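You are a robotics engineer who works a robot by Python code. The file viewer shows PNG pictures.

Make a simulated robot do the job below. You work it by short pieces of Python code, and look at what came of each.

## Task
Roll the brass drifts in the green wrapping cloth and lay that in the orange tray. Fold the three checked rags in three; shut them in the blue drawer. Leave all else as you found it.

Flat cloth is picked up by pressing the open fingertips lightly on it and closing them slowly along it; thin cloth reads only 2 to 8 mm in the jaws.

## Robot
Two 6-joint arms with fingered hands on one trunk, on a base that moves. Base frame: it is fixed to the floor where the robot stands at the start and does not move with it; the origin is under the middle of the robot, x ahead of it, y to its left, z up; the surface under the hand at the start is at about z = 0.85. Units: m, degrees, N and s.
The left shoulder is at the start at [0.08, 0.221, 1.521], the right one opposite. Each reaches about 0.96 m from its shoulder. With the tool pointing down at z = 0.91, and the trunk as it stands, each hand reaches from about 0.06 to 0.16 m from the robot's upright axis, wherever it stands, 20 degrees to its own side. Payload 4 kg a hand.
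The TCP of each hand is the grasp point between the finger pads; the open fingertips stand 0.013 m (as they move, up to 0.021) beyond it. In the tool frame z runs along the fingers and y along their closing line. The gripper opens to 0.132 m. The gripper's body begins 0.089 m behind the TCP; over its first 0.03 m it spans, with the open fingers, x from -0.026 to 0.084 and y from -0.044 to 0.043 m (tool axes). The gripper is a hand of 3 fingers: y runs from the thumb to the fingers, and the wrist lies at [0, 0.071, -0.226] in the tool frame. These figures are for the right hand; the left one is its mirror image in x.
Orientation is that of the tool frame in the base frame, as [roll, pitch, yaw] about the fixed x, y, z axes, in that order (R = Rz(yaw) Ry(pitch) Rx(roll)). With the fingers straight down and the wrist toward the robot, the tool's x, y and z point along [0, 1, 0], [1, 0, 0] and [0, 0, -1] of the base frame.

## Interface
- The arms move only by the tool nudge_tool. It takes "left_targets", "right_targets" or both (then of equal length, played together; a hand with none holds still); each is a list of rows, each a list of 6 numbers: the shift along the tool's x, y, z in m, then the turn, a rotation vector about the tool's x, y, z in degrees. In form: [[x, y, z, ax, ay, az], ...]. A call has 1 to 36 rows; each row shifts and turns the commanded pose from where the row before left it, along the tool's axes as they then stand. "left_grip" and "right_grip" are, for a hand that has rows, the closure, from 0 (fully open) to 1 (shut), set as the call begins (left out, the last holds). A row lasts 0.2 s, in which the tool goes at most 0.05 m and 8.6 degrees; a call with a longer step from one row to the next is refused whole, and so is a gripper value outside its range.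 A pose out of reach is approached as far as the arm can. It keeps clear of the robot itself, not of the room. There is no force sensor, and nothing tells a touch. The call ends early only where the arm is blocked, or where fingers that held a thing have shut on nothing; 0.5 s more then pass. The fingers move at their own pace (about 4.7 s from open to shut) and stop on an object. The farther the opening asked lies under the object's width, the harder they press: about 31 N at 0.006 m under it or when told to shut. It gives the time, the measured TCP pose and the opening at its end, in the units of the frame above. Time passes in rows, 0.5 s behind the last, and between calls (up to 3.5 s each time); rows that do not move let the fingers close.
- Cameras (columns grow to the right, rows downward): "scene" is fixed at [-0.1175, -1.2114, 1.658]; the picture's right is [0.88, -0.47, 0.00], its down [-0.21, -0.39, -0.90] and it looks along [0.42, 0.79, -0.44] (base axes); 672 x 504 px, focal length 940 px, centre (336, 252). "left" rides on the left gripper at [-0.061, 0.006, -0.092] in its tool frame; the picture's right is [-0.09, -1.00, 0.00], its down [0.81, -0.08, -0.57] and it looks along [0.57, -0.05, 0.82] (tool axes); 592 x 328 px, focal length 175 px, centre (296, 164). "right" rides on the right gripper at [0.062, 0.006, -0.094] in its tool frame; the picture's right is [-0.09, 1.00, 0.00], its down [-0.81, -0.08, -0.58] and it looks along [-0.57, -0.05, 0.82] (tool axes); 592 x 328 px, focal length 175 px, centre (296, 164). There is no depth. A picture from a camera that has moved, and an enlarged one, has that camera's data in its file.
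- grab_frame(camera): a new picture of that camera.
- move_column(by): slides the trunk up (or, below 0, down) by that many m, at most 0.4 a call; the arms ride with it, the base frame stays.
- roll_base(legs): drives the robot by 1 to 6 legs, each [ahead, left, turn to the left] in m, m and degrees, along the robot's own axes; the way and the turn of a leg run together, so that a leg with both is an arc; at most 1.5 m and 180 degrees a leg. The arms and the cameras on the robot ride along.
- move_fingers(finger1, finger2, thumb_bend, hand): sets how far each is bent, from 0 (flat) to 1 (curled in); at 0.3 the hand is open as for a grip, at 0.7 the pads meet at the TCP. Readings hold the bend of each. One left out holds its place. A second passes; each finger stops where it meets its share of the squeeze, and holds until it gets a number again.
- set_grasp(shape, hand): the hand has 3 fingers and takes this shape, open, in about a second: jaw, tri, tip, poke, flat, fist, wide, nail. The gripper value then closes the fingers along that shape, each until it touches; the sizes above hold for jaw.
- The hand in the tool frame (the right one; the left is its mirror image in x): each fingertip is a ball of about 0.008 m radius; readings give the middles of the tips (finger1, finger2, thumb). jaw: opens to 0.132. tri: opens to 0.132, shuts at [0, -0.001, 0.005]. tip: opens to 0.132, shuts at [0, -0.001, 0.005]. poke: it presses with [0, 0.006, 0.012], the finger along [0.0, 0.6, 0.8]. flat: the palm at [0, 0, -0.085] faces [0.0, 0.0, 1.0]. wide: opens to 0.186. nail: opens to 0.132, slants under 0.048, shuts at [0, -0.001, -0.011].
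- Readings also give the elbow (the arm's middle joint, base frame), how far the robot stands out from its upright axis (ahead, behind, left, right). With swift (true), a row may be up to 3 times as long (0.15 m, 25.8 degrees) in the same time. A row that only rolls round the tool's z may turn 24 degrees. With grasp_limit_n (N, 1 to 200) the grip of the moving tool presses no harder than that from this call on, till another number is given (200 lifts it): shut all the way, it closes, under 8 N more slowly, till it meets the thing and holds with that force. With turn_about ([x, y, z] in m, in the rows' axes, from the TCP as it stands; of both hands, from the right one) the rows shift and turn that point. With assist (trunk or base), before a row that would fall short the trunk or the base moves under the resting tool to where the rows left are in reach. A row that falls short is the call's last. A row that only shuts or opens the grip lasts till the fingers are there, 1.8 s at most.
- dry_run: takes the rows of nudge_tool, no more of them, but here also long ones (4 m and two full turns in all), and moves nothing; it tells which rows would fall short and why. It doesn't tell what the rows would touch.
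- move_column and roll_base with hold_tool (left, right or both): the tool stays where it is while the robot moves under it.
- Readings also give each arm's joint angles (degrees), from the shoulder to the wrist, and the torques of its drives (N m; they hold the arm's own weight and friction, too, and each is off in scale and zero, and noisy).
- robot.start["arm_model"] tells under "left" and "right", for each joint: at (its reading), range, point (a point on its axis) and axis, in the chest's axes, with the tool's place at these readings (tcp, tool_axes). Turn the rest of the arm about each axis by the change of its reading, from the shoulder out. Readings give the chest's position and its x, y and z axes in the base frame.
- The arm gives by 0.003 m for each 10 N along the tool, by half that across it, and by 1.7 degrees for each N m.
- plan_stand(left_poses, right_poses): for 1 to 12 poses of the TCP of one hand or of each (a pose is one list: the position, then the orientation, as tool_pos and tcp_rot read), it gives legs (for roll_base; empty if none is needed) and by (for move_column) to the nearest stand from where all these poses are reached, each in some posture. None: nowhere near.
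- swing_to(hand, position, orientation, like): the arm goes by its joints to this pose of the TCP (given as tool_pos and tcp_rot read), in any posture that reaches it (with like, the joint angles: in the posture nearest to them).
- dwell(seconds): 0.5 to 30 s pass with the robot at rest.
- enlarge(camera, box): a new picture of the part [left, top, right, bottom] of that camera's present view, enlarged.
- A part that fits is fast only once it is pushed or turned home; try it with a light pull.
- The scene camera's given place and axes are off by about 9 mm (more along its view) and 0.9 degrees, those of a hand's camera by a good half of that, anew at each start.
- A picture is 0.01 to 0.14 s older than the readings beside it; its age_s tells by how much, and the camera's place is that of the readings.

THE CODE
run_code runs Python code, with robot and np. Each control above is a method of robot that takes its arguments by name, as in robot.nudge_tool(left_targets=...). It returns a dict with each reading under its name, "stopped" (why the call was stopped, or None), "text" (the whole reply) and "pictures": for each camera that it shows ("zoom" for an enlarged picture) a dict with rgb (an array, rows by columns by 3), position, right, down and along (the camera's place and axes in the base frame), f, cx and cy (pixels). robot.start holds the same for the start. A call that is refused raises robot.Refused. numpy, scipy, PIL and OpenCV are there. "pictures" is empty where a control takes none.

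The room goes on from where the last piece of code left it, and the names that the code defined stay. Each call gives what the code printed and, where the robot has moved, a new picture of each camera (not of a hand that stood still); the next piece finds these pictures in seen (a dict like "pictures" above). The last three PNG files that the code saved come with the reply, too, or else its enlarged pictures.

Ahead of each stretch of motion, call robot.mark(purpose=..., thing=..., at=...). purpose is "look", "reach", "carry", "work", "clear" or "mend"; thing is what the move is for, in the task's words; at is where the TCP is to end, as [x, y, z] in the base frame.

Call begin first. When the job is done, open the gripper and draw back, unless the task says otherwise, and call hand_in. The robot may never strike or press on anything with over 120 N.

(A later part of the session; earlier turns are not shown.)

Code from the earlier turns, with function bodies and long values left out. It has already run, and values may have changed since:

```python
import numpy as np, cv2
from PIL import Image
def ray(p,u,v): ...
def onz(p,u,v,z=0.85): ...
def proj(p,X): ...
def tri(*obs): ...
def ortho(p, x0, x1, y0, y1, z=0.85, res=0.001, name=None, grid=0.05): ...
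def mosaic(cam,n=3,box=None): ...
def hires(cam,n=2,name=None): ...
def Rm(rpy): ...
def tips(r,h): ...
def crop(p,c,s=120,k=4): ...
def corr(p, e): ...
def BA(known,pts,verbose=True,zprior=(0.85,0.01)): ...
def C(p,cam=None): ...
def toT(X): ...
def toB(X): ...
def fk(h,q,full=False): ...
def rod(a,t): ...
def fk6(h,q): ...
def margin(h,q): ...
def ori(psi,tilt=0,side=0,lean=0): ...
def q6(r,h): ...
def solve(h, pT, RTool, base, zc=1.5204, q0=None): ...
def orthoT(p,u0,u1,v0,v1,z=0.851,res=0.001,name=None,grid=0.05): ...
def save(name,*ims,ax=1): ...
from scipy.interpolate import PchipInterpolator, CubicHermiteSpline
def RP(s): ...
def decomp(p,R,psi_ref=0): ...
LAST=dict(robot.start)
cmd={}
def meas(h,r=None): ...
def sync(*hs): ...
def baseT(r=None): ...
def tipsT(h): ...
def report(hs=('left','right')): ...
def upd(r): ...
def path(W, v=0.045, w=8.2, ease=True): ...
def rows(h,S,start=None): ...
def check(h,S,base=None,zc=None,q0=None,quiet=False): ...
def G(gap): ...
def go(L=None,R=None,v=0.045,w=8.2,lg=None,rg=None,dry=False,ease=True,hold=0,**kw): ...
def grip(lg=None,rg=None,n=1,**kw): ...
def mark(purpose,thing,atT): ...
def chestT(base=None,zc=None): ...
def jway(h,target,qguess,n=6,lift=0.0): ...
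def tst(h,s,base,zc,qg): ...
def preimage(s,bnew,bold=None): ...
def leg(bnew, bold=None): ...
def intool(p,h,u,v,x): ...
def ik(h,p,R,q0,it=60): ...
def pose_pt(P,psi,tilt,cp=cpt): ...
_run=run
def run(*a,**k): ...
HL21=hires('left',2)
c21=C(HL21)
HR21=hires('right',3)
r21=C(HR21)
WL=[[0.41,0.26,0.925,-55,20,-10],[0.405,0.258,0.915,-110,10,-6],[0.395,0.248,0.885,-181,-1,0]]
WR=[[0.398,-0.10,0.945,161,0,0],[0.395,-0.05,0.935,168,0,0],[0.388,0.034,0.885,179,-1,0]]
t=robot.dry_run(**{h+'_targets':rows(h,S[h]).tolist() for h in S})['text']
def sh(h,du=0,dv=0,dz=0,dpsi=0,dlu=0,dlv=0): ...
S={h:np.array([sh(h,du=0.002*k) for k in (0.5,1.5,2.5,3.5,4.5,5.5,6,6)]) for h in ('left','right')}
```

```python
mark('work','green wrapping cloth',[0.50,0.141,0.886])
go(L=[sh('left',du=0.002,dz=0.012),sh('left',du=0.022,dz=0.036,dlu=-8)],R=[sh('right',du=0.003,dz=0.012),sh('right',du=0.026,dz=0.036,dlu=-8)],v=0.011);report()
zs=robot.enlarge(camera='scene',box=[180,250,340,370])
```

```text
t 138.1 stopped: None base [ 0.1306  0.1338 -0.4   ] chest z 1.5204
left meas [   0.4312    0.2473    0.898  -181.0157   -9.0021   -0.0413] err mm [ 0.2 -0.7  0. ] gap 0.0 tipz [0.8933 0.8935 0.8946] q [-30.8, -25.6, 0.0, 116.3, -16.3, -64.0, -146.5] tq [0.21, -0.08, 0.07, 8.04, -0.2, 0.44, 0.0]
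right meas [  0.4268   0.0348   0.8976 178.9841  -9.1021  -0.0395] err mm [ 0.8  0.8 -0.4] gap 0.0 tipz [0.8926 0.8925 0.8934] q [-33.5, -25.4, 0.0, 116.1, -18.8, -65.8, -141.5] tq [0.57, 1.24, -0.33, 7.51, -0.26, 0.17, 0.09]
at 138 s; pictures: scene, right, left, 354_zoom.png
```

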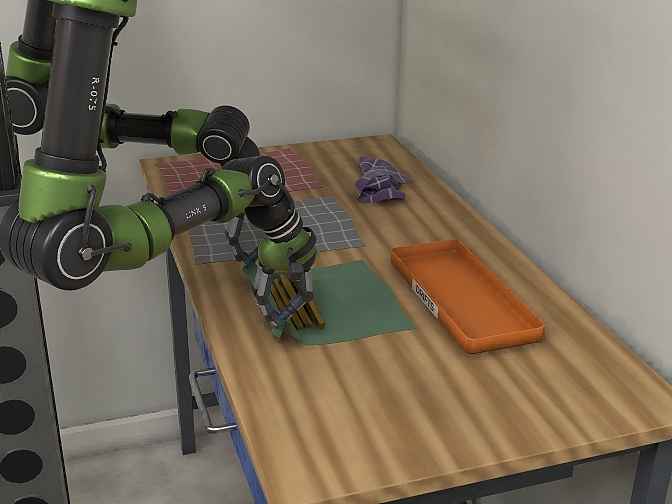

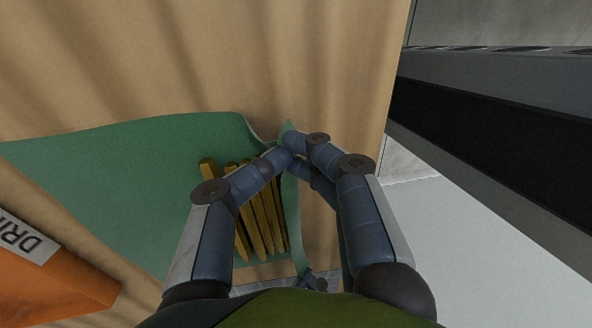

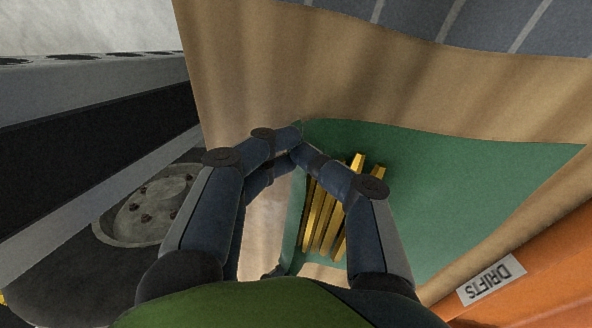

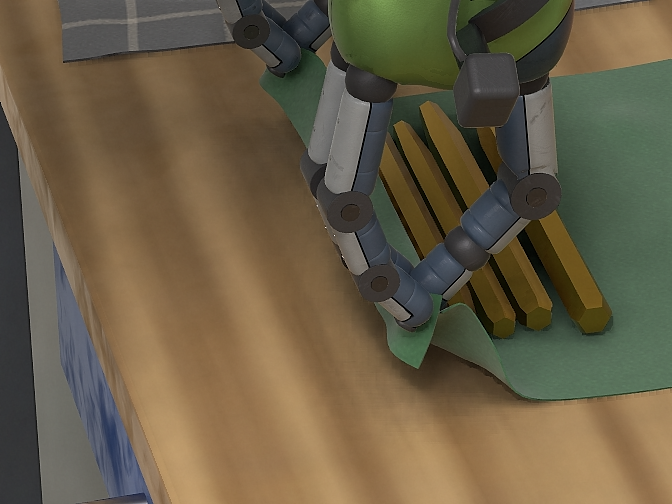

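```python
go(L=[[0.455,0.249,0.903,-181,-12,0],[0.482,0.249,0.899,-181,-14,0]],R=[[0.452,0.032,0.903,179,-12,0],[0.479,0.031,0.899,179,-14,0]],v=0.009);report()
zs=robot.enlarge(camera='scene',box=[210,250,370,370])
zr=robot.enlarge(camera='right',box=[150,90,420,290]);zl=robot.enlarge(camera='left',box=[180,90,450,290])
```

```text
t 142.2 stopped: None base [ 0.1306  0.1338 -0.4   ] chest z 1.5204
left meas [   0.482     0.2486    0.8992 -181.0122  -13.8996    0.1446] err mm [-0.  -0.4  0.2] gap 0.0 tipz [0.895  0.896  0.8953] q [-23.3, -16.0, 0.0, 110.0, -10.1, -69.8, -156.3] tq [0.85, 3.58, 0.34, 8.36, -0.23, 0.33, -0.02]
right meas [  0.4796   0.0318   0.8989 178.9637 -13.8031  -0.0533] err mm [ 0.6  0.8 -0.1] gap 0.0 tipz [0.8941 0.894  0.8941] q [-24.8, -16.0, 0.0, 110.0, -12.2, -70.5, -152.4] tq [0.3, 5.14, -0.77, 7.33, -0.35, 0.19, 0.08]
at 142 s; pictures: scene, right, left, 357_zoom.png, 358_zoom.png, 359_zoom.png
```

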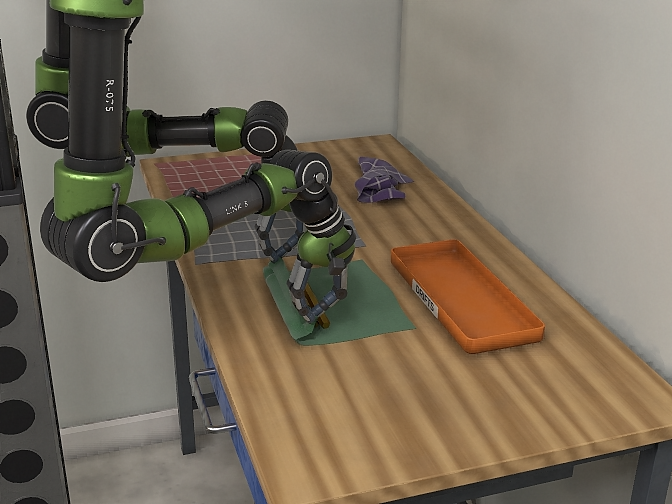

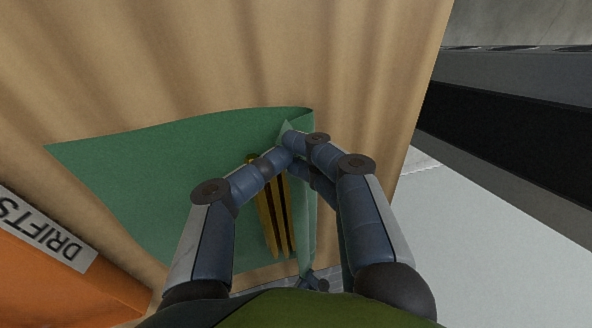

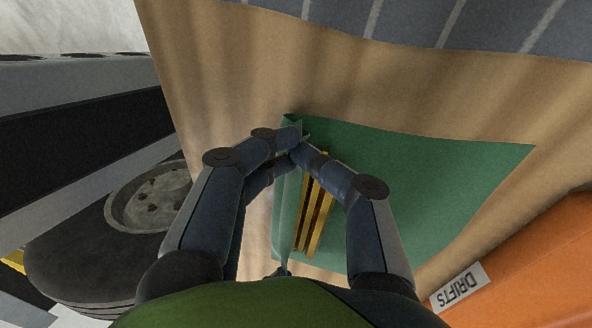

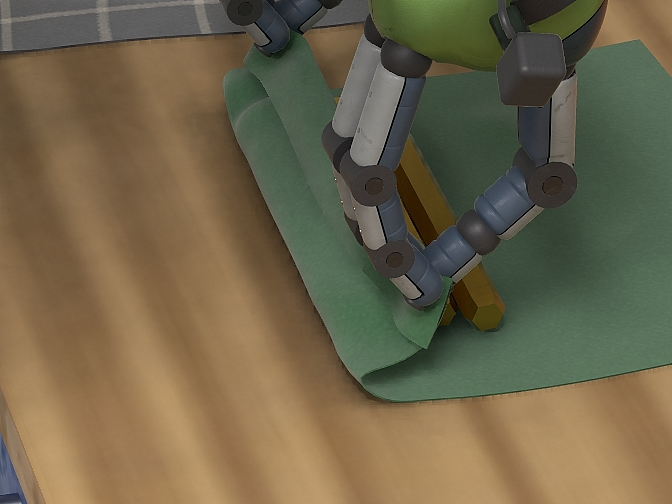

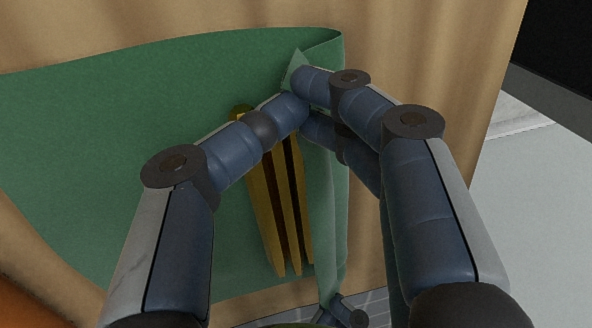

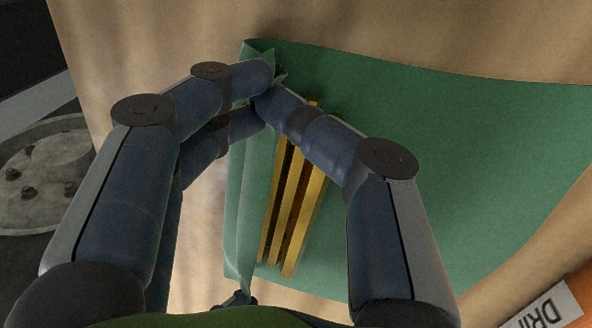

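```python
go(L=[[0.494,0.249,0.893,-181,-16,0],[0.503,0.249,0.884,-181,-18,0]],R=[[0.491,0.031,0.893,179,-16,0],[0.500,0.031,0.884,179,-18,0]],v=0.007);report()
zs=robot.enlarge(camera='scene',box=[210,250,370,370])
Image.fromarray(zs['pictures']['zoom']['rgb']).save('a.png')
mark('clear','green wrapping cloth',[0.50,0.141,0.89])
go(L=[sh('left',du=0.004,dz=0.012,dlu=6)],R=[sh('right',du=0.004,dz=0.012,dlu=6)],v=0.003,lg=G(0.030),rg=G(0.030));report()
zs=robot.enlarge(camera='scene',box=[210,250,370,370])
Image.fromarray(zs['pictures']['zoom']['rgb']).save('b.png')
```

```text
t 143.7 stopped: None base [ 0.1306  0.1338 -0.4   ] chest z 1.5204
left meas [   0.5029    0.2487    0.8839 -181.0159  -18.0989    0.2193] err mm [-0.1 -0.3 -0.1] gap 0.0 tipz [0.8802 0.8803 0.8797] q [-20.6, -10.5, 0.0, 102.8, -7.4, -71.6, -159.5] tq [0.93, 5.25, 0.11, 8.46, -0.23, 0.42, -0.06]
right meas [  0.5007   0.0315   0.8837 178.9843 -17.899    0.2157] err mm [ 0.7  0.5 -0.3] gap 0.0 tipz [0.879  0.8791 0.8783] q [-21.6, -10.7, 0.0, 102.9, -8.9, -71.9, -156.1] tq [0.36, 7.31, -0.14, 8.12, -0.18, 0.04, 0.02]
t 145.2 stopped: None base [ 0.1306  0.1338 -0.4   ] chest z 1.5204
left meas [   0.5071    0.2484    0.8957 -181.0321  -12.2034   -0.0825] err mm [ 0.1 -0.6 -0.3] gap 0.0308 tipz [0.8959 0.8964 0.8873] q [-21.8, -13.4, 0.0, 107.1, -10.0, -67.7, -157.7] tq [0.75, 4.65, 0.2, 8.27, -0.01, 0.36, -0.04]
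right meas [  0.5044   0.0314   0.8951 178.9786 -12.2016   0.016 ] err mm [ 0.4  0.4 -0.9] gap 0.0307 tipz [0.8947 0.8953 0.886 ] q [-23.2, -13.5, 0.0, 107.1, -12.1, -68.4, -153.8] tq [0.71, 5.57, -0.14, 7.81, -0.12, 0.34, 0.06]
at 145 s; pictures: scene, right, left, a.png, b.png
```

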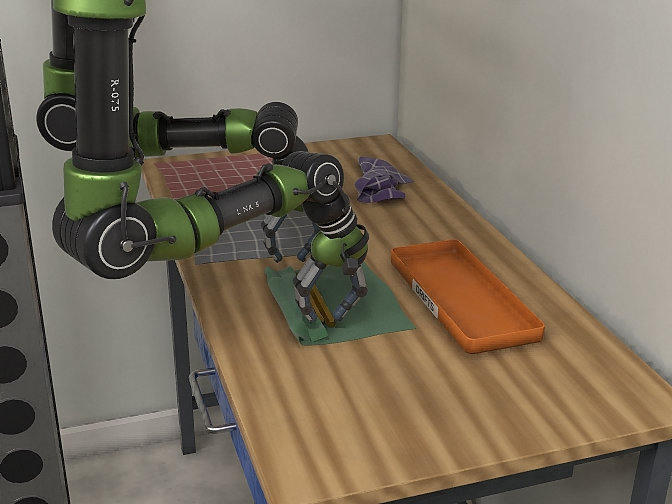

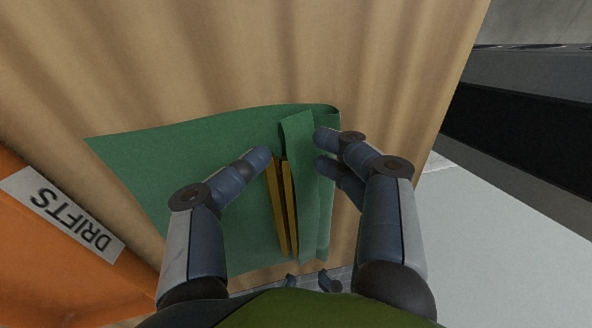

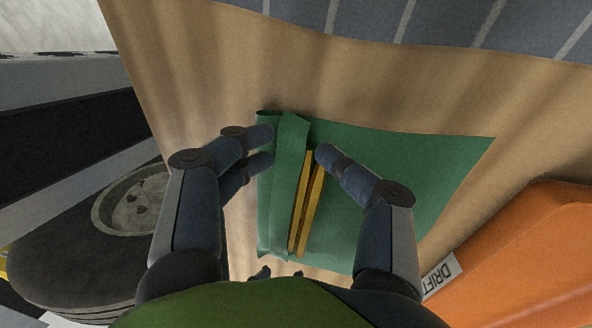

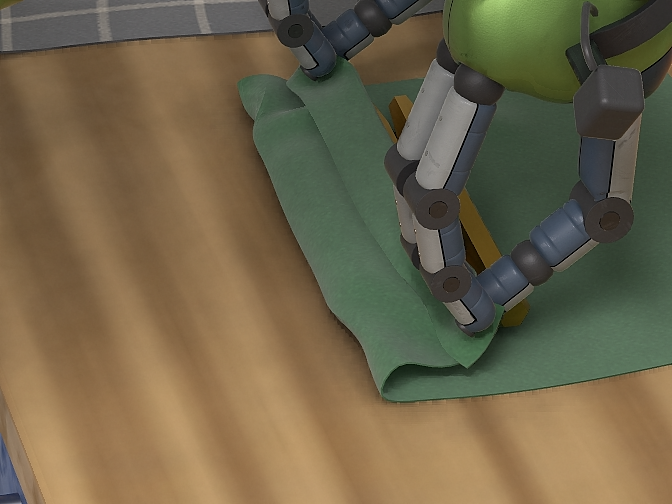

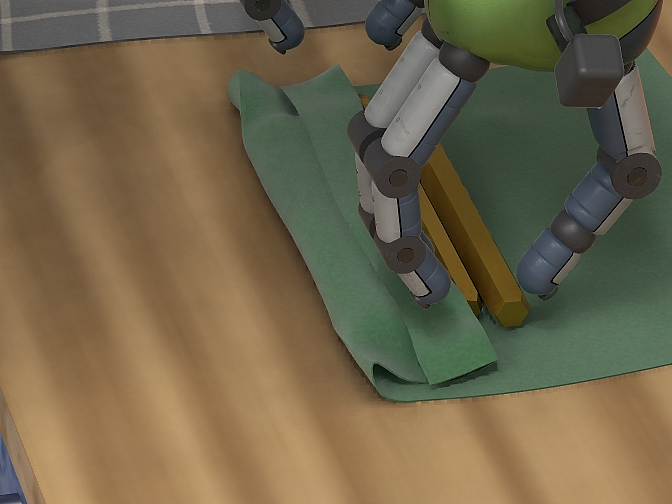

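```python
HR23=hires('right',3);r23=C(HR23);HL23=hires('left',3);c23=C(HL23);HS23=hires('scene',4);s23=C(HS23)
save('a.png',orthoT(r23,0.42,0.68,-0.02,0.28,0.866,0.0005,grid=0.02),orthoT(c23,0.42,0.68,-0.02,0.28,0.866,0.0005,grid=0.02))
save('b.png',HR23['rgb'][280:830,700:1100],HL23['rgb'][280:830,700:1100])
save('c.png',orthoT(s23,0.42,0.70,-0.04,0.30,0.852,0.0005,grid=0.02))
```

```text
at 145 s; pictures: a.png, b.png, c.png
```

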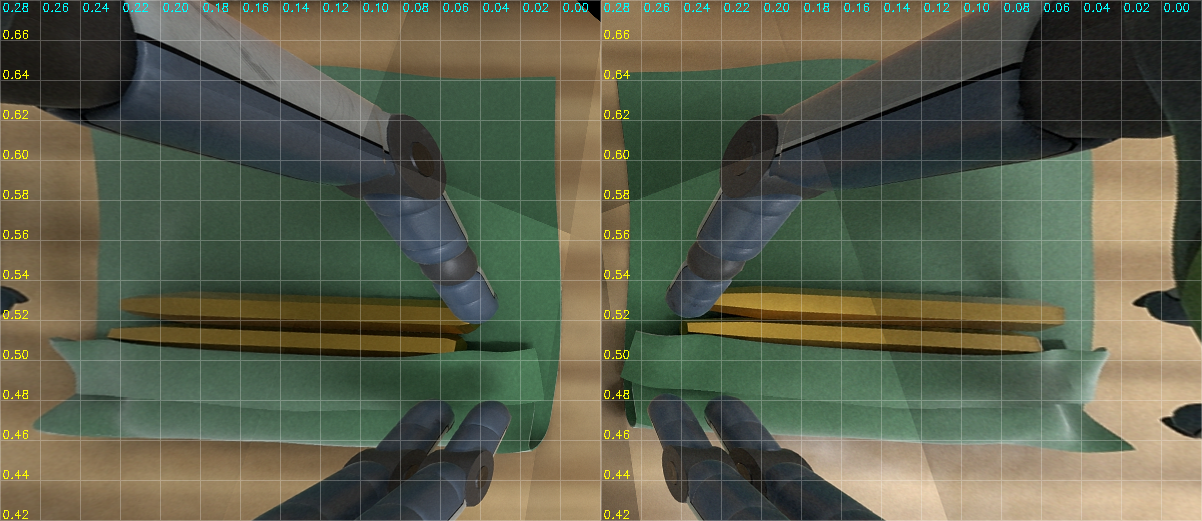

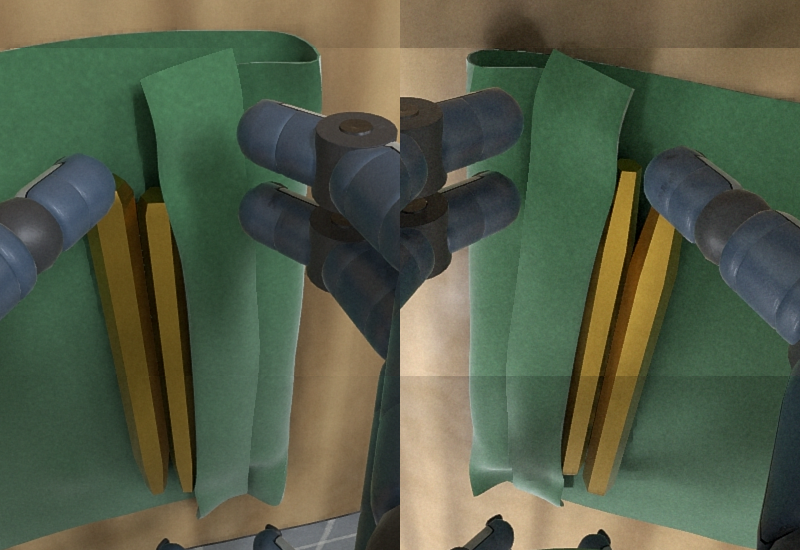

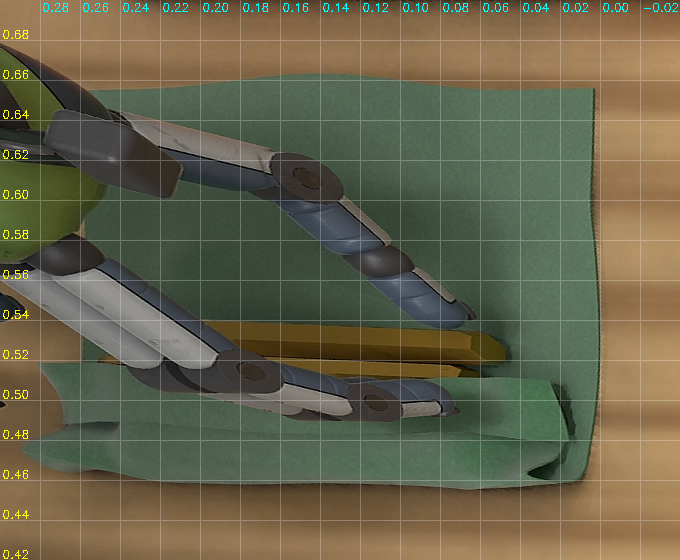

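```python
zc_=C(zs['pictures']['zoom'],'scene')
print('R free corner',[toT(x) if i==0 else x for i,x in enumerate(tri((zc_,430,384),(r23,932,328)))])
print('R fold corner',[toT(x) if i==0 else x for i,x in enumerate(tri((zc_,496,361),(r23,841,357)))])
print('L free corner',[toT(x) if i==0 else x for i,x in enumerate(tri((zc_,280,87),(c23,700+152,328)))])
print('L fold corner',[toT(x) if i==0 else x for i,x in enumerate(tri((zc_,338,66),(c23,700+233,369)))])
z1=robot.enlarge(camera='scene',box=[270,305,350,365])
z2=robot.enlarge(camera='right',box=[262,95,361,150])
z3=robot.enlarge(camera='left',box=[240,95,339,150])
```

```text
R free corner [array([0.4777, 0.0116, 0.8553]), [0.0003, 0.0003]]
R fold corner [array([0.5054, 0.0145, 0.8587]), [0.0002, 0.0002]]
L free corner [array([0.4878, 0.2665, 0.8529]), [0.0001, 0.0001]]
L fold corner [array([0.5135, 0.2614, 0.862 ]), [0.0007, 0.0007]]
at 145 s; pictures: 400_zoom.png, 401_zoom.png, 402_zoom.png
```

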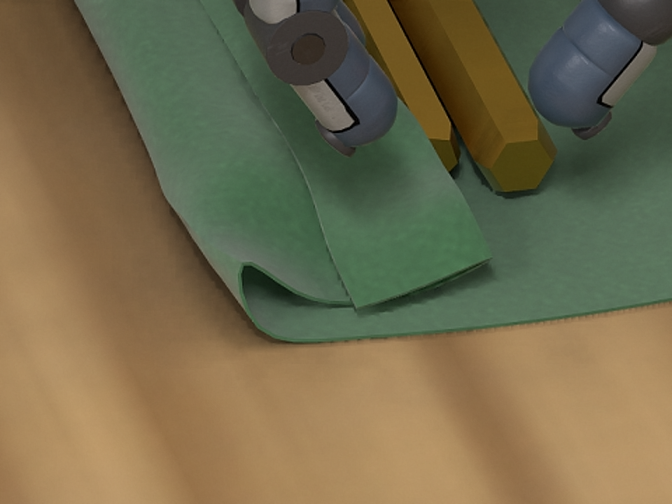

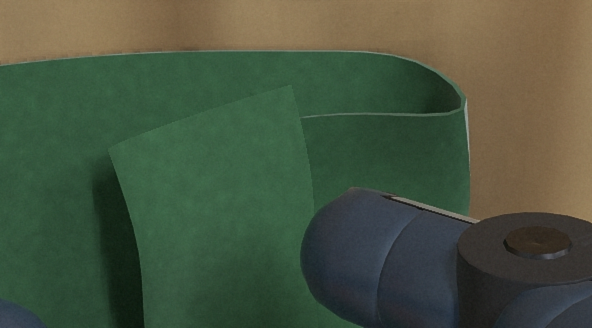

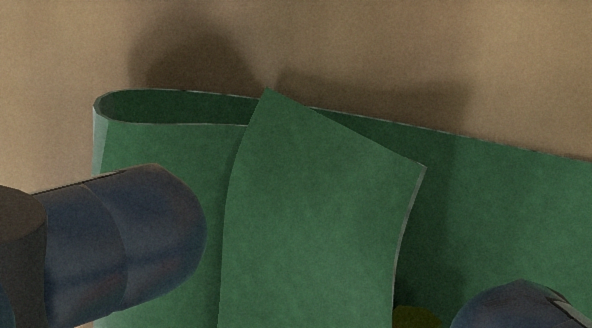

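```python
def at_thumb(P,gap,psi,lu=0,lv=0):
    s=np.array([0,0,0,psi,lu,lv],float);s[:3]=np.array(P)-RP(s)@np.array([0,-(gap/2+0.009),0.004]);return s
def at_fing(P,gap,psi,lu=0,lv=0):
    s=np.array([0,0,0,psi,lu,lv],float);s[:3]=np.array(P)-RP(s)@np.array([0,(gap/2+0.008),0.005]);return s
g=0.031
WL=[at_thumb([0.533,0.251,0.878],g,-181,-26),at_thumb([0.530,0.251,0.8625],g,-181,-35),at_thumb([0.506,0.251,0.8625],g,-181,-35)]
WR=[at_thumb([0.527,0.033,0.878],g,179,-26),at_thumb([0.523,0.033,0.862],g,179,-35),at_thumb([0.499,0.033,0.862],g,179,-35)]
S=path({'left':WL,'right':WR},v=[0.01,0.008,0.006],w=6)
for h in S: check(h,S[h])
t=robot.dry_run(**{h+'_targets':rows(h,S[h]).tolist() for h in S})['text'];print(t)
if 'fall short' not in t:
    mark('mend','green wrapping cloth',(WL[-1]+WR[-1])/2)
    run(S);report();print(tipsT('left'),tipsT('right'))
    z1=robot.enlarge(camera='scene',box=[240,250,400,370]);z2=robot.enlarge(camera='right',box=[200,90,380,190]);z3=robot.enlarge(camera='left',box=[220,90,400,190])
```

```text
left n 10 margins [12, 10, 8, 7, 7, 7, 7, 7, 7, 8] qend [ -16.   -3.   93.   -1.  -85. -164.] max dq [2. 4. 5. 3. 5. 2.] elbow/wrist max u,v [0.26 0.37 0.59 0.25]
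right n 10 margins [17, 15, 13, 12, 11, 11, 12, 12, 12, 12] qend [ -20.   -2.   92.   -2.  -85. -160.] max dq [1. 3. 5. 3. 5. 2.] elbow/wrist max u,v [ 0.26 -0.07  0.58  0.03]
every row is in reach
left fingertips at the last pose, as now bent (base frame): [[0.507, 0.174, 0.889], [0.502, 0.15, 0.889], [0.544, 0.154, 0.862]]
right fingertips at the last pose, as now bent (base frame): [[0.456, -0.062, 0.888], [0.461, -0.039, 0.888], [0.497, -0.058, 0.861]]
t 147.6 stopped: None base [ 0.1306  0.1338 -0.4   ] chest z 1.5204
left meas [   0.4882    0.2509    0.88   -180.9886  -34.9045   -0.0366] err mm [-0.1 -0.6  0.2] gap 0.0308 tipz [0.8892 0.8898 0.863 ] q [-17.2, -2.7, 0.0, 92.7, -0.9, -84.9, -163.7] tq [0.71, 8.72, 0.3, 7.2, 0.17, 0.02, -0.06]
right meas [  0.4817   0.0338   0.8791 179.1746 -34.8019   0.0756] err mm [ 0.5  0.4 -0.2] gap 0.0306 tipz [0.888  0.8885 0.8615] q [-19.1, -3.3, 0.0, 93.2, -2.2, -85.1, -159.9] tq [0.14, 10.8, -0.68, 6.7, 0.14, -0.09, -0.02]
[[0.4668 0.2631 0.8892]
 [0.4666 0.2398 0.8898]
 [0.5069 0.2505 0.863 ]] [[0.4592 0.0222 0.888 ]
 [0.4598 0.0466 0.8885]
 [0.5002 0.0336 0.8615]]
at 148 s; pictures: scene, right, left, 405_zoom.png, 406_zoom.png, 407_zoom.png
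```

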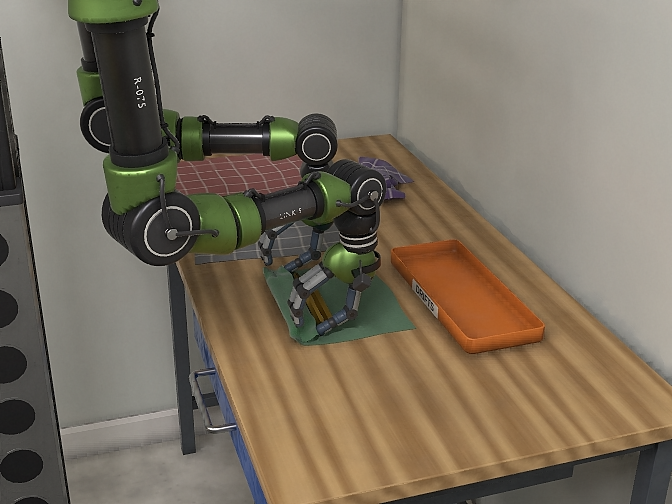

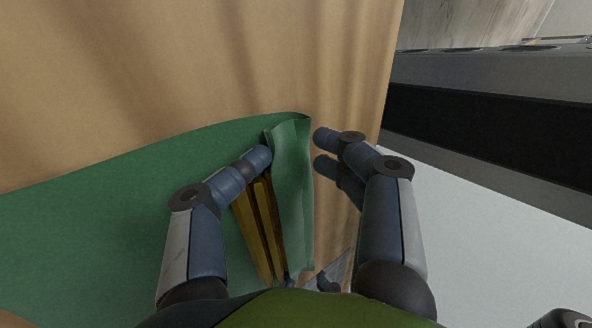

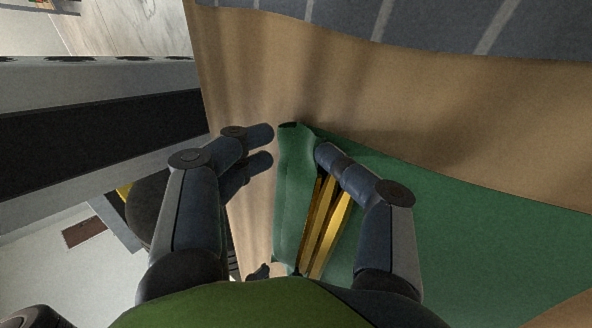

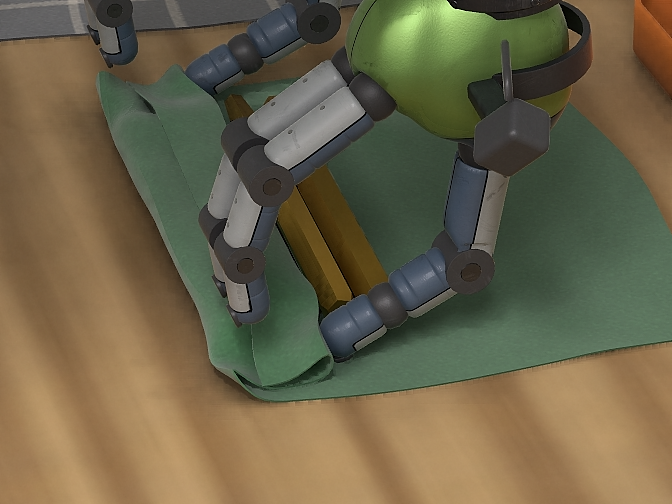

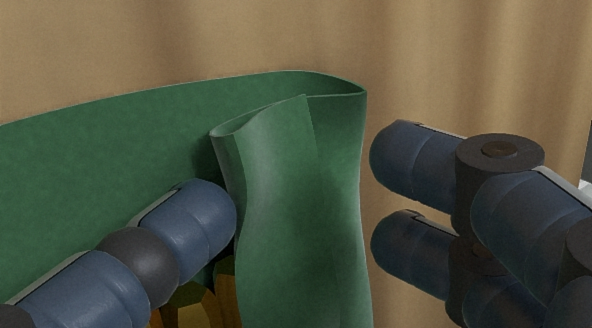

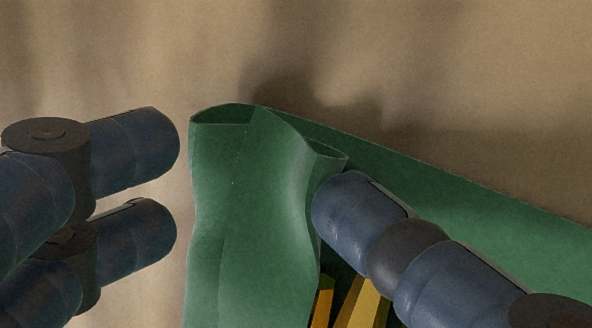

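```python
gs=[0.028,0.022,0.016,0.010,0.005,0.0,-0.003,-0.003];ls=[-32,-27,-24,-22,-21,-20,-20,-20]
S={'left':np.array([at_thumb([0.505,0.251,0.8628],g_,-181,l_) for g_,l_ in zip(gs,ls)]),'right':np.array([at_thumb([0.498,0.033,0.8625],g_,179,l_) for g_,l_ in zip(gs,ls)])}
run(S,lg=1.0,rg=1.0,grasp_limit_n=25);report()
z1=robot.enlarge(camera='scene',box=[240,250,400,370]);z2=robot.enlarge(camera='right',box=[200,90,380,190]);z3=robot.enlarge(camera='left',box=[220,90,400,190])
```

```text
t 149.7 stopped: None base [ 0.1306  0.1338 -0.4   ] chest z 1.5204
left meas [   0.5       0.2503    0.8692 -181.1058  -20.0073   -0.2263] err mm [ 0.6 -0.8  0.1] gap 0.0 tipz [0.8645 0.8659 0.8629] q [-19.7, -9.7, 0.0, 99.6, -6.1, -70.8, -160.4] tq [1.13, 5.56, 0.26, 7.73, -0.5, 0.28, -0.21]
right meas [  0.4931   0.0335   0.8683 179.0298 -19.9037  -0.0712] err mm [ 0.8  0.4 -0.5] gap 0.0 tipz [0.8645 0.8654 0.862 ] q [-22.1, -10.2, 0.0, 99.9, -8.5, -71.4, -155.6] tq [0.66, 6.6, -0.33, 5.78, -0.48, 0.11, -0.01]
at 150 s; pictures: scene, right, left, 410_zoom.png, 411_zoom.png, 412_zoom.png
```

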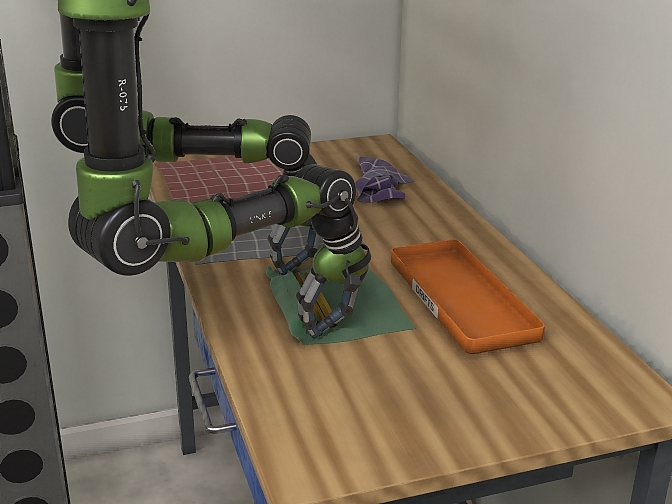

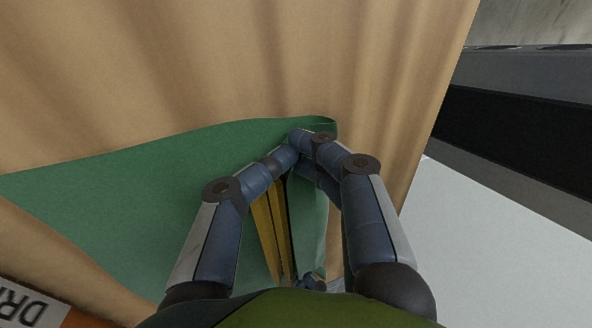

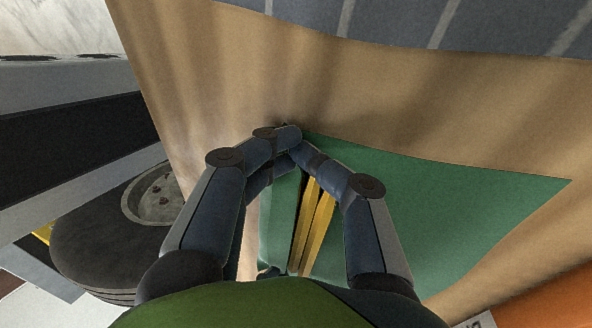

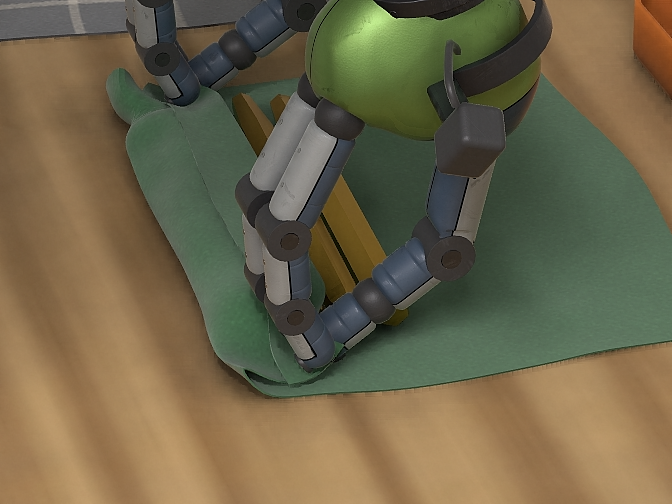

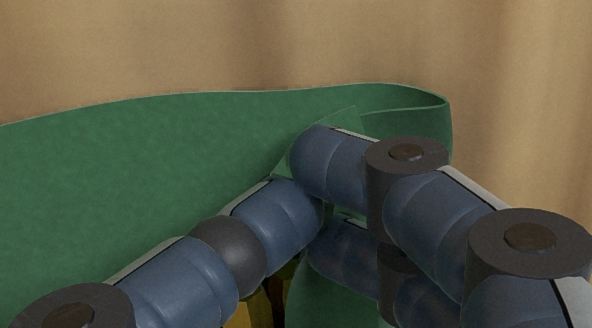

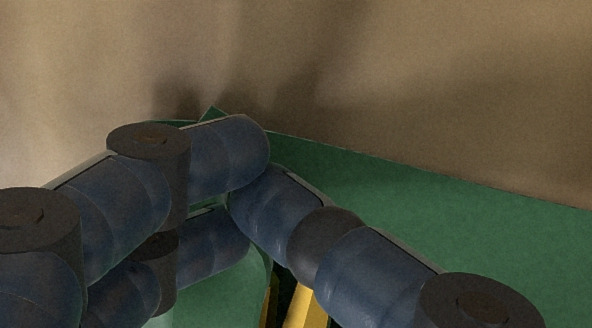

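```python
mark('mend','green wrapping cloth',[0.46,0.141,0.895])
go(L=[[0.494,0.251,0.886,-181,-15,0],[0.468,0.250,0.897,-181,-6,0]],R=[[0.487,0.033,0.886,179,-15,0],[0.461,0.033,0.897,179,-6,0]],v=0.010);report()
z1=robot.enlarge(camera='scene',box=[200,250,360,370]);z2=robot.enlarge(camera='right',box=[150,90,420,290])
```

```text
t 151.5 stopped: None base [ 0.1306  0.1338 -0.4   ] chest z 1.5204
left meas [   0.4677    0.2494    0.8976 -181.2052   -6.0008    0.026 ] err mm [-0.3 -0.6  0.6] gap 0.0 tipz [0.8925 0.8928 0.8928] q [-27.4, -22.4, 0.0, 113.8, -16.2, -61.2, -149.9] tq [1.32, 1.71, -0.02, 7.65, -0.01, 0.57, -0.06]
right meas [  0.4614   0.0335   0.8968 179.1     -5.7993   0.0911] err mm [ 0.4  0.5 -0.2] gap 0.0 tipz [0.8912 0.892  0.8911] q [-30.3, -22.7, 0.0, 113.9, -19.3, -62.4, -144.1] tq [0.77, 2.66, 0.03, 7.69, -0.14, 0.3, -0.09]
at 152 s; pictures: scene, right, left, 415_zoom.png, 416_zoom.png
```

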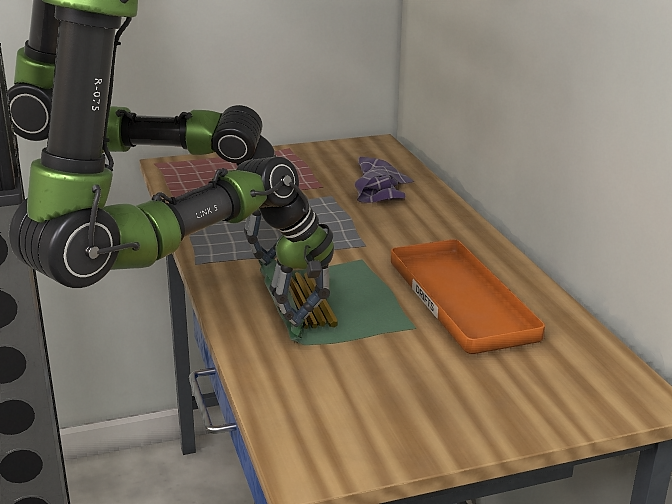

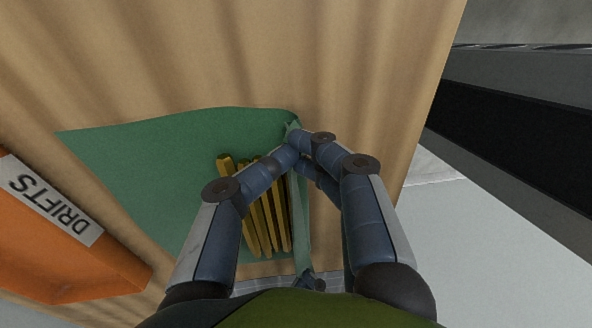

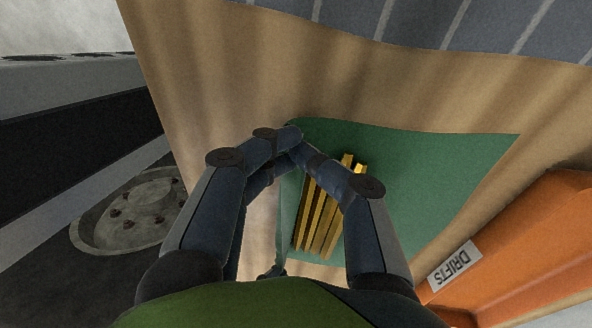

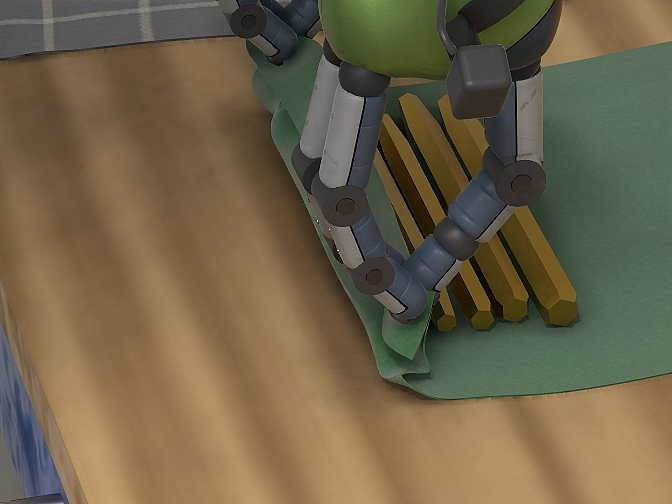

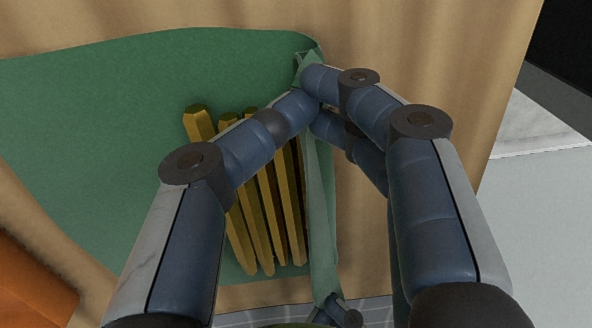

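```python
go(L=[[0.435,0.250,0.902,-181,-2,0],[0.403,0.250,0.888,-181,0,0]],R=[[0.428,0.032,0.902,179,-2,0],[0.395,0.032,0.888,179,0,0]],v=0.010);report()
z1=robot.enlarge(camera='scene',box=[180,250,340,370]);z2=robot.enlarge(camera='right',box=[150,90,420,290]);z3=robot.enlarge(camera='left',box=[180,90,450,290])
```

```text
t 153.8 stopped: None base [ 0.1307  0.1339 -0.4   ] chest z 1.5204
left meas [   0.4028    0.2496    0.8887 -181.1      -0.0038   -0.2   ] err mm [-0.2 -0.4  0.7] gap 0.0 tipz [0.8832 0.8833 0.8844] q [-41.7, -33.6, 0.0, 117.7, -30.2, -55.5, -128.5] tq [0.44, -3.3, 0.12, 7.64, -0.36, 0.21, -0.07]
right meas [  0.3952   0.0323   0.8876 178.9997  -0.3017  -0.0947] err mm [ 0.2  0.3 -0.4] gap 0.0 tipz [0.8815 0.882  0.8823] q [-46.0, -33.3, 0.0, 117.4, -33.1, -59.4, -122.0] tq [0.65, -3.7, 0.03, 6.64, -0.38, -0.05, -0.05]
at 154 s; pictures: scene, right, left, 419_zoom.png, 420_zoom.png, 421_zoom.png
```

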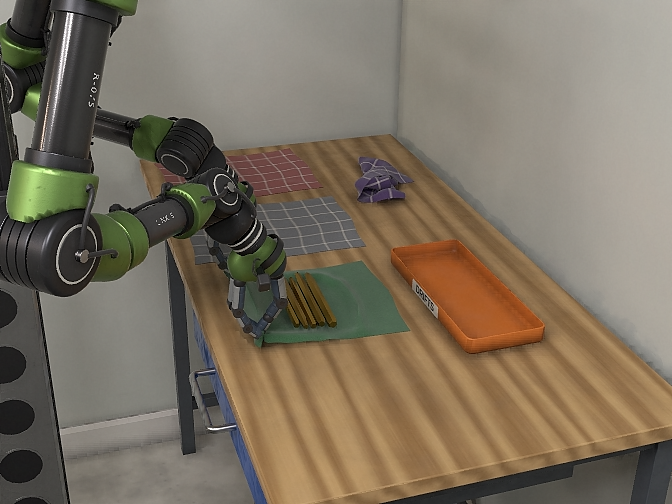

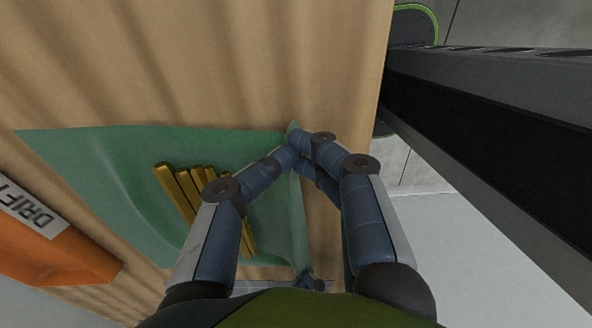

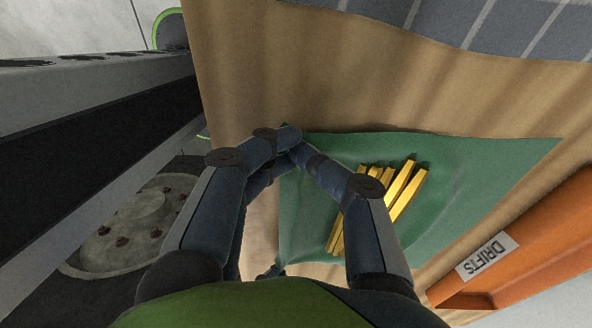

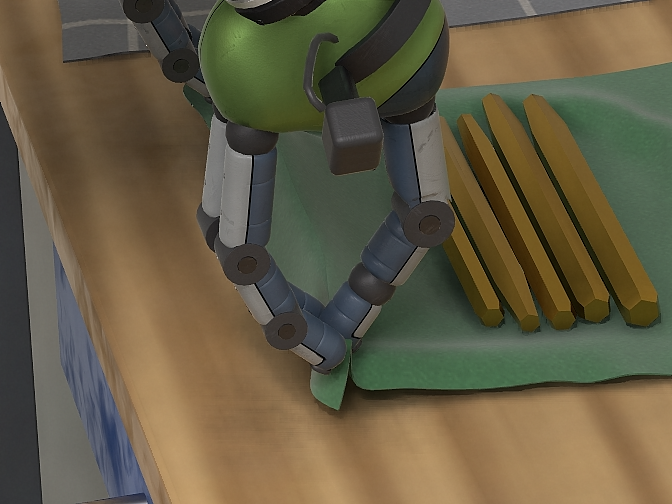

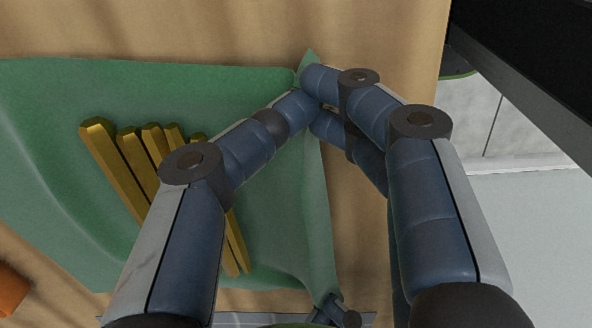

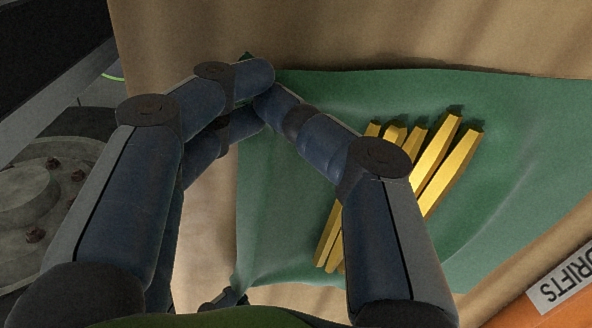

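```python
go(L=[[0.407,0.250,0.872,-181,-1,0],[0.409,0.250,0.8635,-181,-1,0]],R=[[0.399,0.032,0.872,179,-1,0],[0.401,0.032,0.8635,179,-1,0]],v=0.007)
S={h:np.array([sh(h,du=-0.002*k,dz=z_) for k,z_ in zip((0.5,1.5,2.5,3.5,4.5,5.5,6,6,6),(0,0,0,0,0,0,0.003,0.012,0.022))]) for h in ('left','right')}
run(S,lg=G(0.034),rg=G(0.034));report()
HR24=hires('right',2);r24=C(HR24);HL24=hires('left',2);c24=C(HL24)
save('a.png',orthoT(c24,0.32,0.68,0.10,0.30,0.851,0.0005,grid=0.02),orthoT(r24,0.32,0.68,-0.03,0.17,0.851,0.0005,grid=0.02))
```

```text
t 158.8 stopped: None base [ 0.1306  0.1338 -0.4   ] chest z 1.5204
left meas [   0.3963    0.2497    0.8858 -181.1      -0.9998    0.0192] err mm [-0.7 -0.3  0.3] gap 0.0342 tipz [0.881  0.8821 0.8814] q [-42.4, -33.7, 0.0, 117.5, -29.9, -56.3, -128.1] tq [1.3, -1.97, 0.41, 7.77, -0.2, 0.43, -0.06]
right meas [  0.3891   0.0326   0.885  179.      -0.7999   0.014 ] err mm [ 0.1  0.6 -0.5] gap 0.0335 tipz [0.8803 0.8805 0.8808] q [-47.0, -33.6, 0.0, 117.3, -33.0, -59.7, -121.0] tq [1.3, -2.69, -0.43, 7.1, -0.54, 0.26, 0.1]
at 159 s; pictures: scene, right, left, a.png
```

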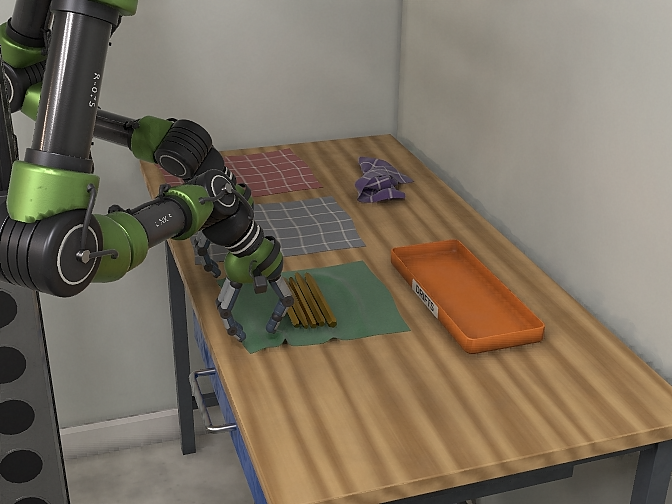

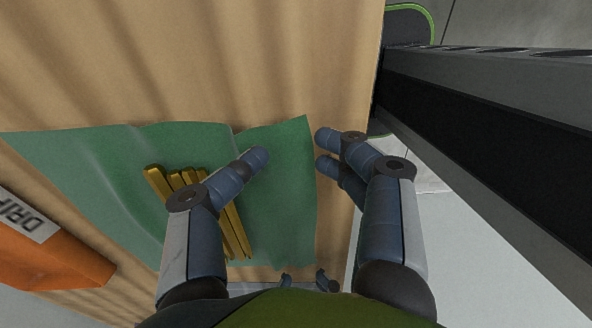

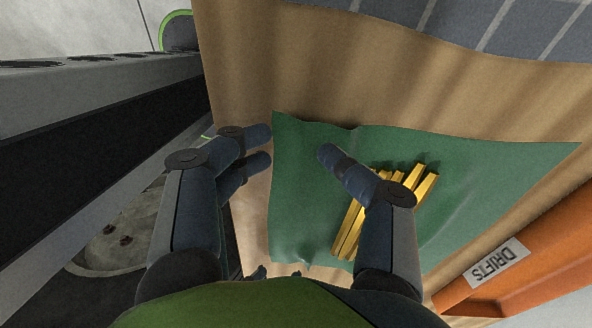

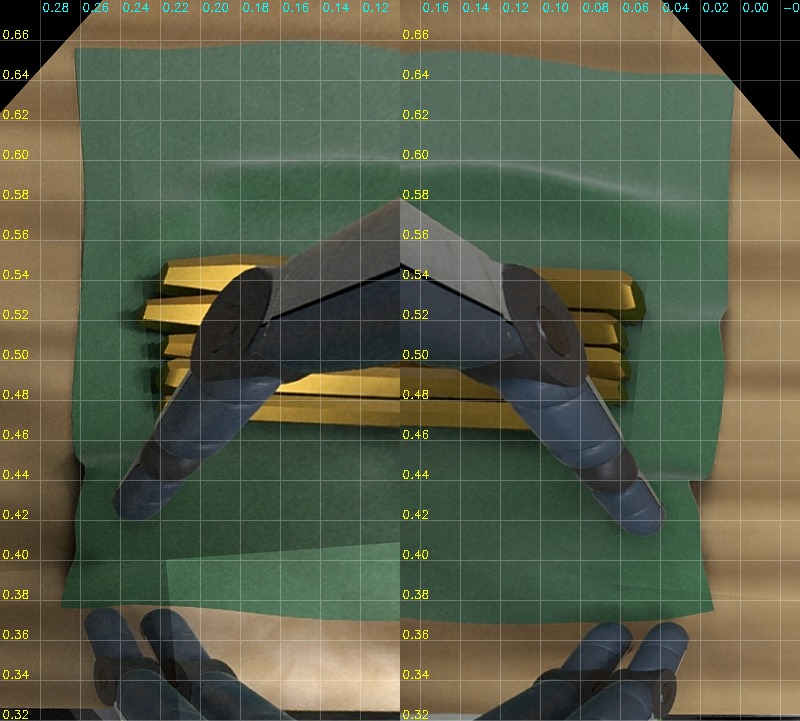

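```python
def path(W,v=0.045,w=8.2,ease=True):
    K={h:np.array([cmd[h]]+[np.array(x,float) for x in W[h]]) for h in W}
    n=len(next(iter(K.values())))-1
    vs=np.broadcast_to(v,n);lim=(0.0497,8.55) if (w<8.6 and vs.max()<0.05) else (0.14,25)
    dt=np.array([max(max(np.linalg.norm(k[i+1,:3]-k[i,:3])/vs[i],np.linalg.norm(k[i+1,3:]-k[i,3:])/w,0.3) for k in K.values()) for i in range(n)])
    t=np.r_[0,np.cumsum(dt)]
    F={h:PchipInterpolator(t,k) if n>1 else (lambda tt,k=k:k[0]+np.outer(tt/t[-1],k[1]-k[0])) for h,k in K.items()}
    td=np.linspace(0,t[-1],600);D={h:F[h](td) for h in F}
    vd=vs[np.clip(np.searchsorted(t,td[1:])-1,0,n-1)]
    c=np.max([np.maximum(np.linalg.norm(np.diff(d[:,:3],axis=0),axis=1)/vd,np.linalg.norm(np.diff(d[:,3:],axis=0),axis=1)/w) for d in D.values()],0)
    s=np.r_[0,np.cumsum(c+1e-9)]
    for extra in range(0,8):
        N=max(1,int(np.ceil(s[-1]+(1 if ease and s[-1]>1.5 else 0))))+extra
        wt=np.ones(N)
        if ease and N>2: wt[0]=wt[-1]=0.5
        ss=np.cumsum(wt)/wt.sum()*s[-1]
        S={h:F[h](np.interp(ss,s,td)) for h in F}
        if all(np.linalg.norm(r[:3])<lim[0] and np.linalg.norm(r[3:])<lim[1] for h in S for r in rows(h,S[h])): break
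    return S
def dry(S,**kw):
    ok=True
    for h in S: check(h,S[h])
    t=robot.dry_run(**{h+'_targets':rows(h,S[h][:36]).tolist() for h in S},**kw)['text'];print(t.split('\n')[0] if 'fall short' not in t else t)
    return 'fall short' not in t
WL=[[0.405,0.262,0.915,-140,4,-2],[0.42,0.268,0.925,-70,22,-8],[0.425,0.262,0.925,0,27,0],[0.40,0.25,0.91,55,12,4],[0.383,0.239,0.885,89,0,0]]
WR=[[0.388,0.028,0.895,176,0,0],[0.386,0.025,0.90,165,0,0],[0.384,0.028,0.90,140,0,0],[0.381,0.036,0.895,112,0,0],[0.379,0.043,0.885,89,0,0]]
S=path({'left':WL,'right':WR},w=13)
if dry(S):
    mark('reach','green wrapping cloth',[0.381,0.141,0.885])
    run(S,lg=G(0.029),rg=G(0.029),swift=True);report()
    HL25=hires('left',2);c25=C(HL25);HR25=hires('right',2);r25=C(HR25)
    save('a.png',orthoT(c25,0.32,0.56,0.12,0.32,0.851,0.0005,grid=0.02),orthoT(r25,0.32,0.56,-0.04,0.16,0.851,0.0005,grid=0.02))
```

```text
left n 23 margins [28, 27, 26, 26, 22, 18, 14, 12, 10, 8, 6, 5, 5, 7, 10, 13, 15, 17, 20, 25, 27, 29, 30] qend [-15. -31. 117.  40. -77.  98.] max dq [ 3.  1.  2.  6.  9. 13.] elbow/wrist max u,v [0.11 0.48 0.39 0.31]
right n 23 margins [29, 29, 28, 28, 28, 28, 27, 27, 27, 28, 28, 28, 29, 28, 24, 20, 16, 12, 8, 4, 1, -3, -5] qend [ -50.  -19.  108.  -28. -120.  -47.] max dq [1. 1. 2. 3. 4. 7.] elbow/wrist max u,v [ 0.16 -0.15  0.38  0.11]
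right hand would fall short: row 22, 23 (row 22: joint 5 at its end (1 is at the shoulder); short by 0.003 m and 4.0 degrees; the last pose is in reach with the trunk moved by 0.05 m; with assist the robot looks for a place from which the rows are in reach)
left fingertips at the last pose, as now bent (base frame): [[0.437, 0.187, 0.88], [0.413, 0.191, 0.88], [0.415, 0.139, 0.881]]
right fingertips at the last pose, as now bent (base frame): [[0.374, 0.0, 0.879], [0.397, -0.004, 0.879], [0.375, -0.052, 0.88]]
at 159 s; pictures: scene
```

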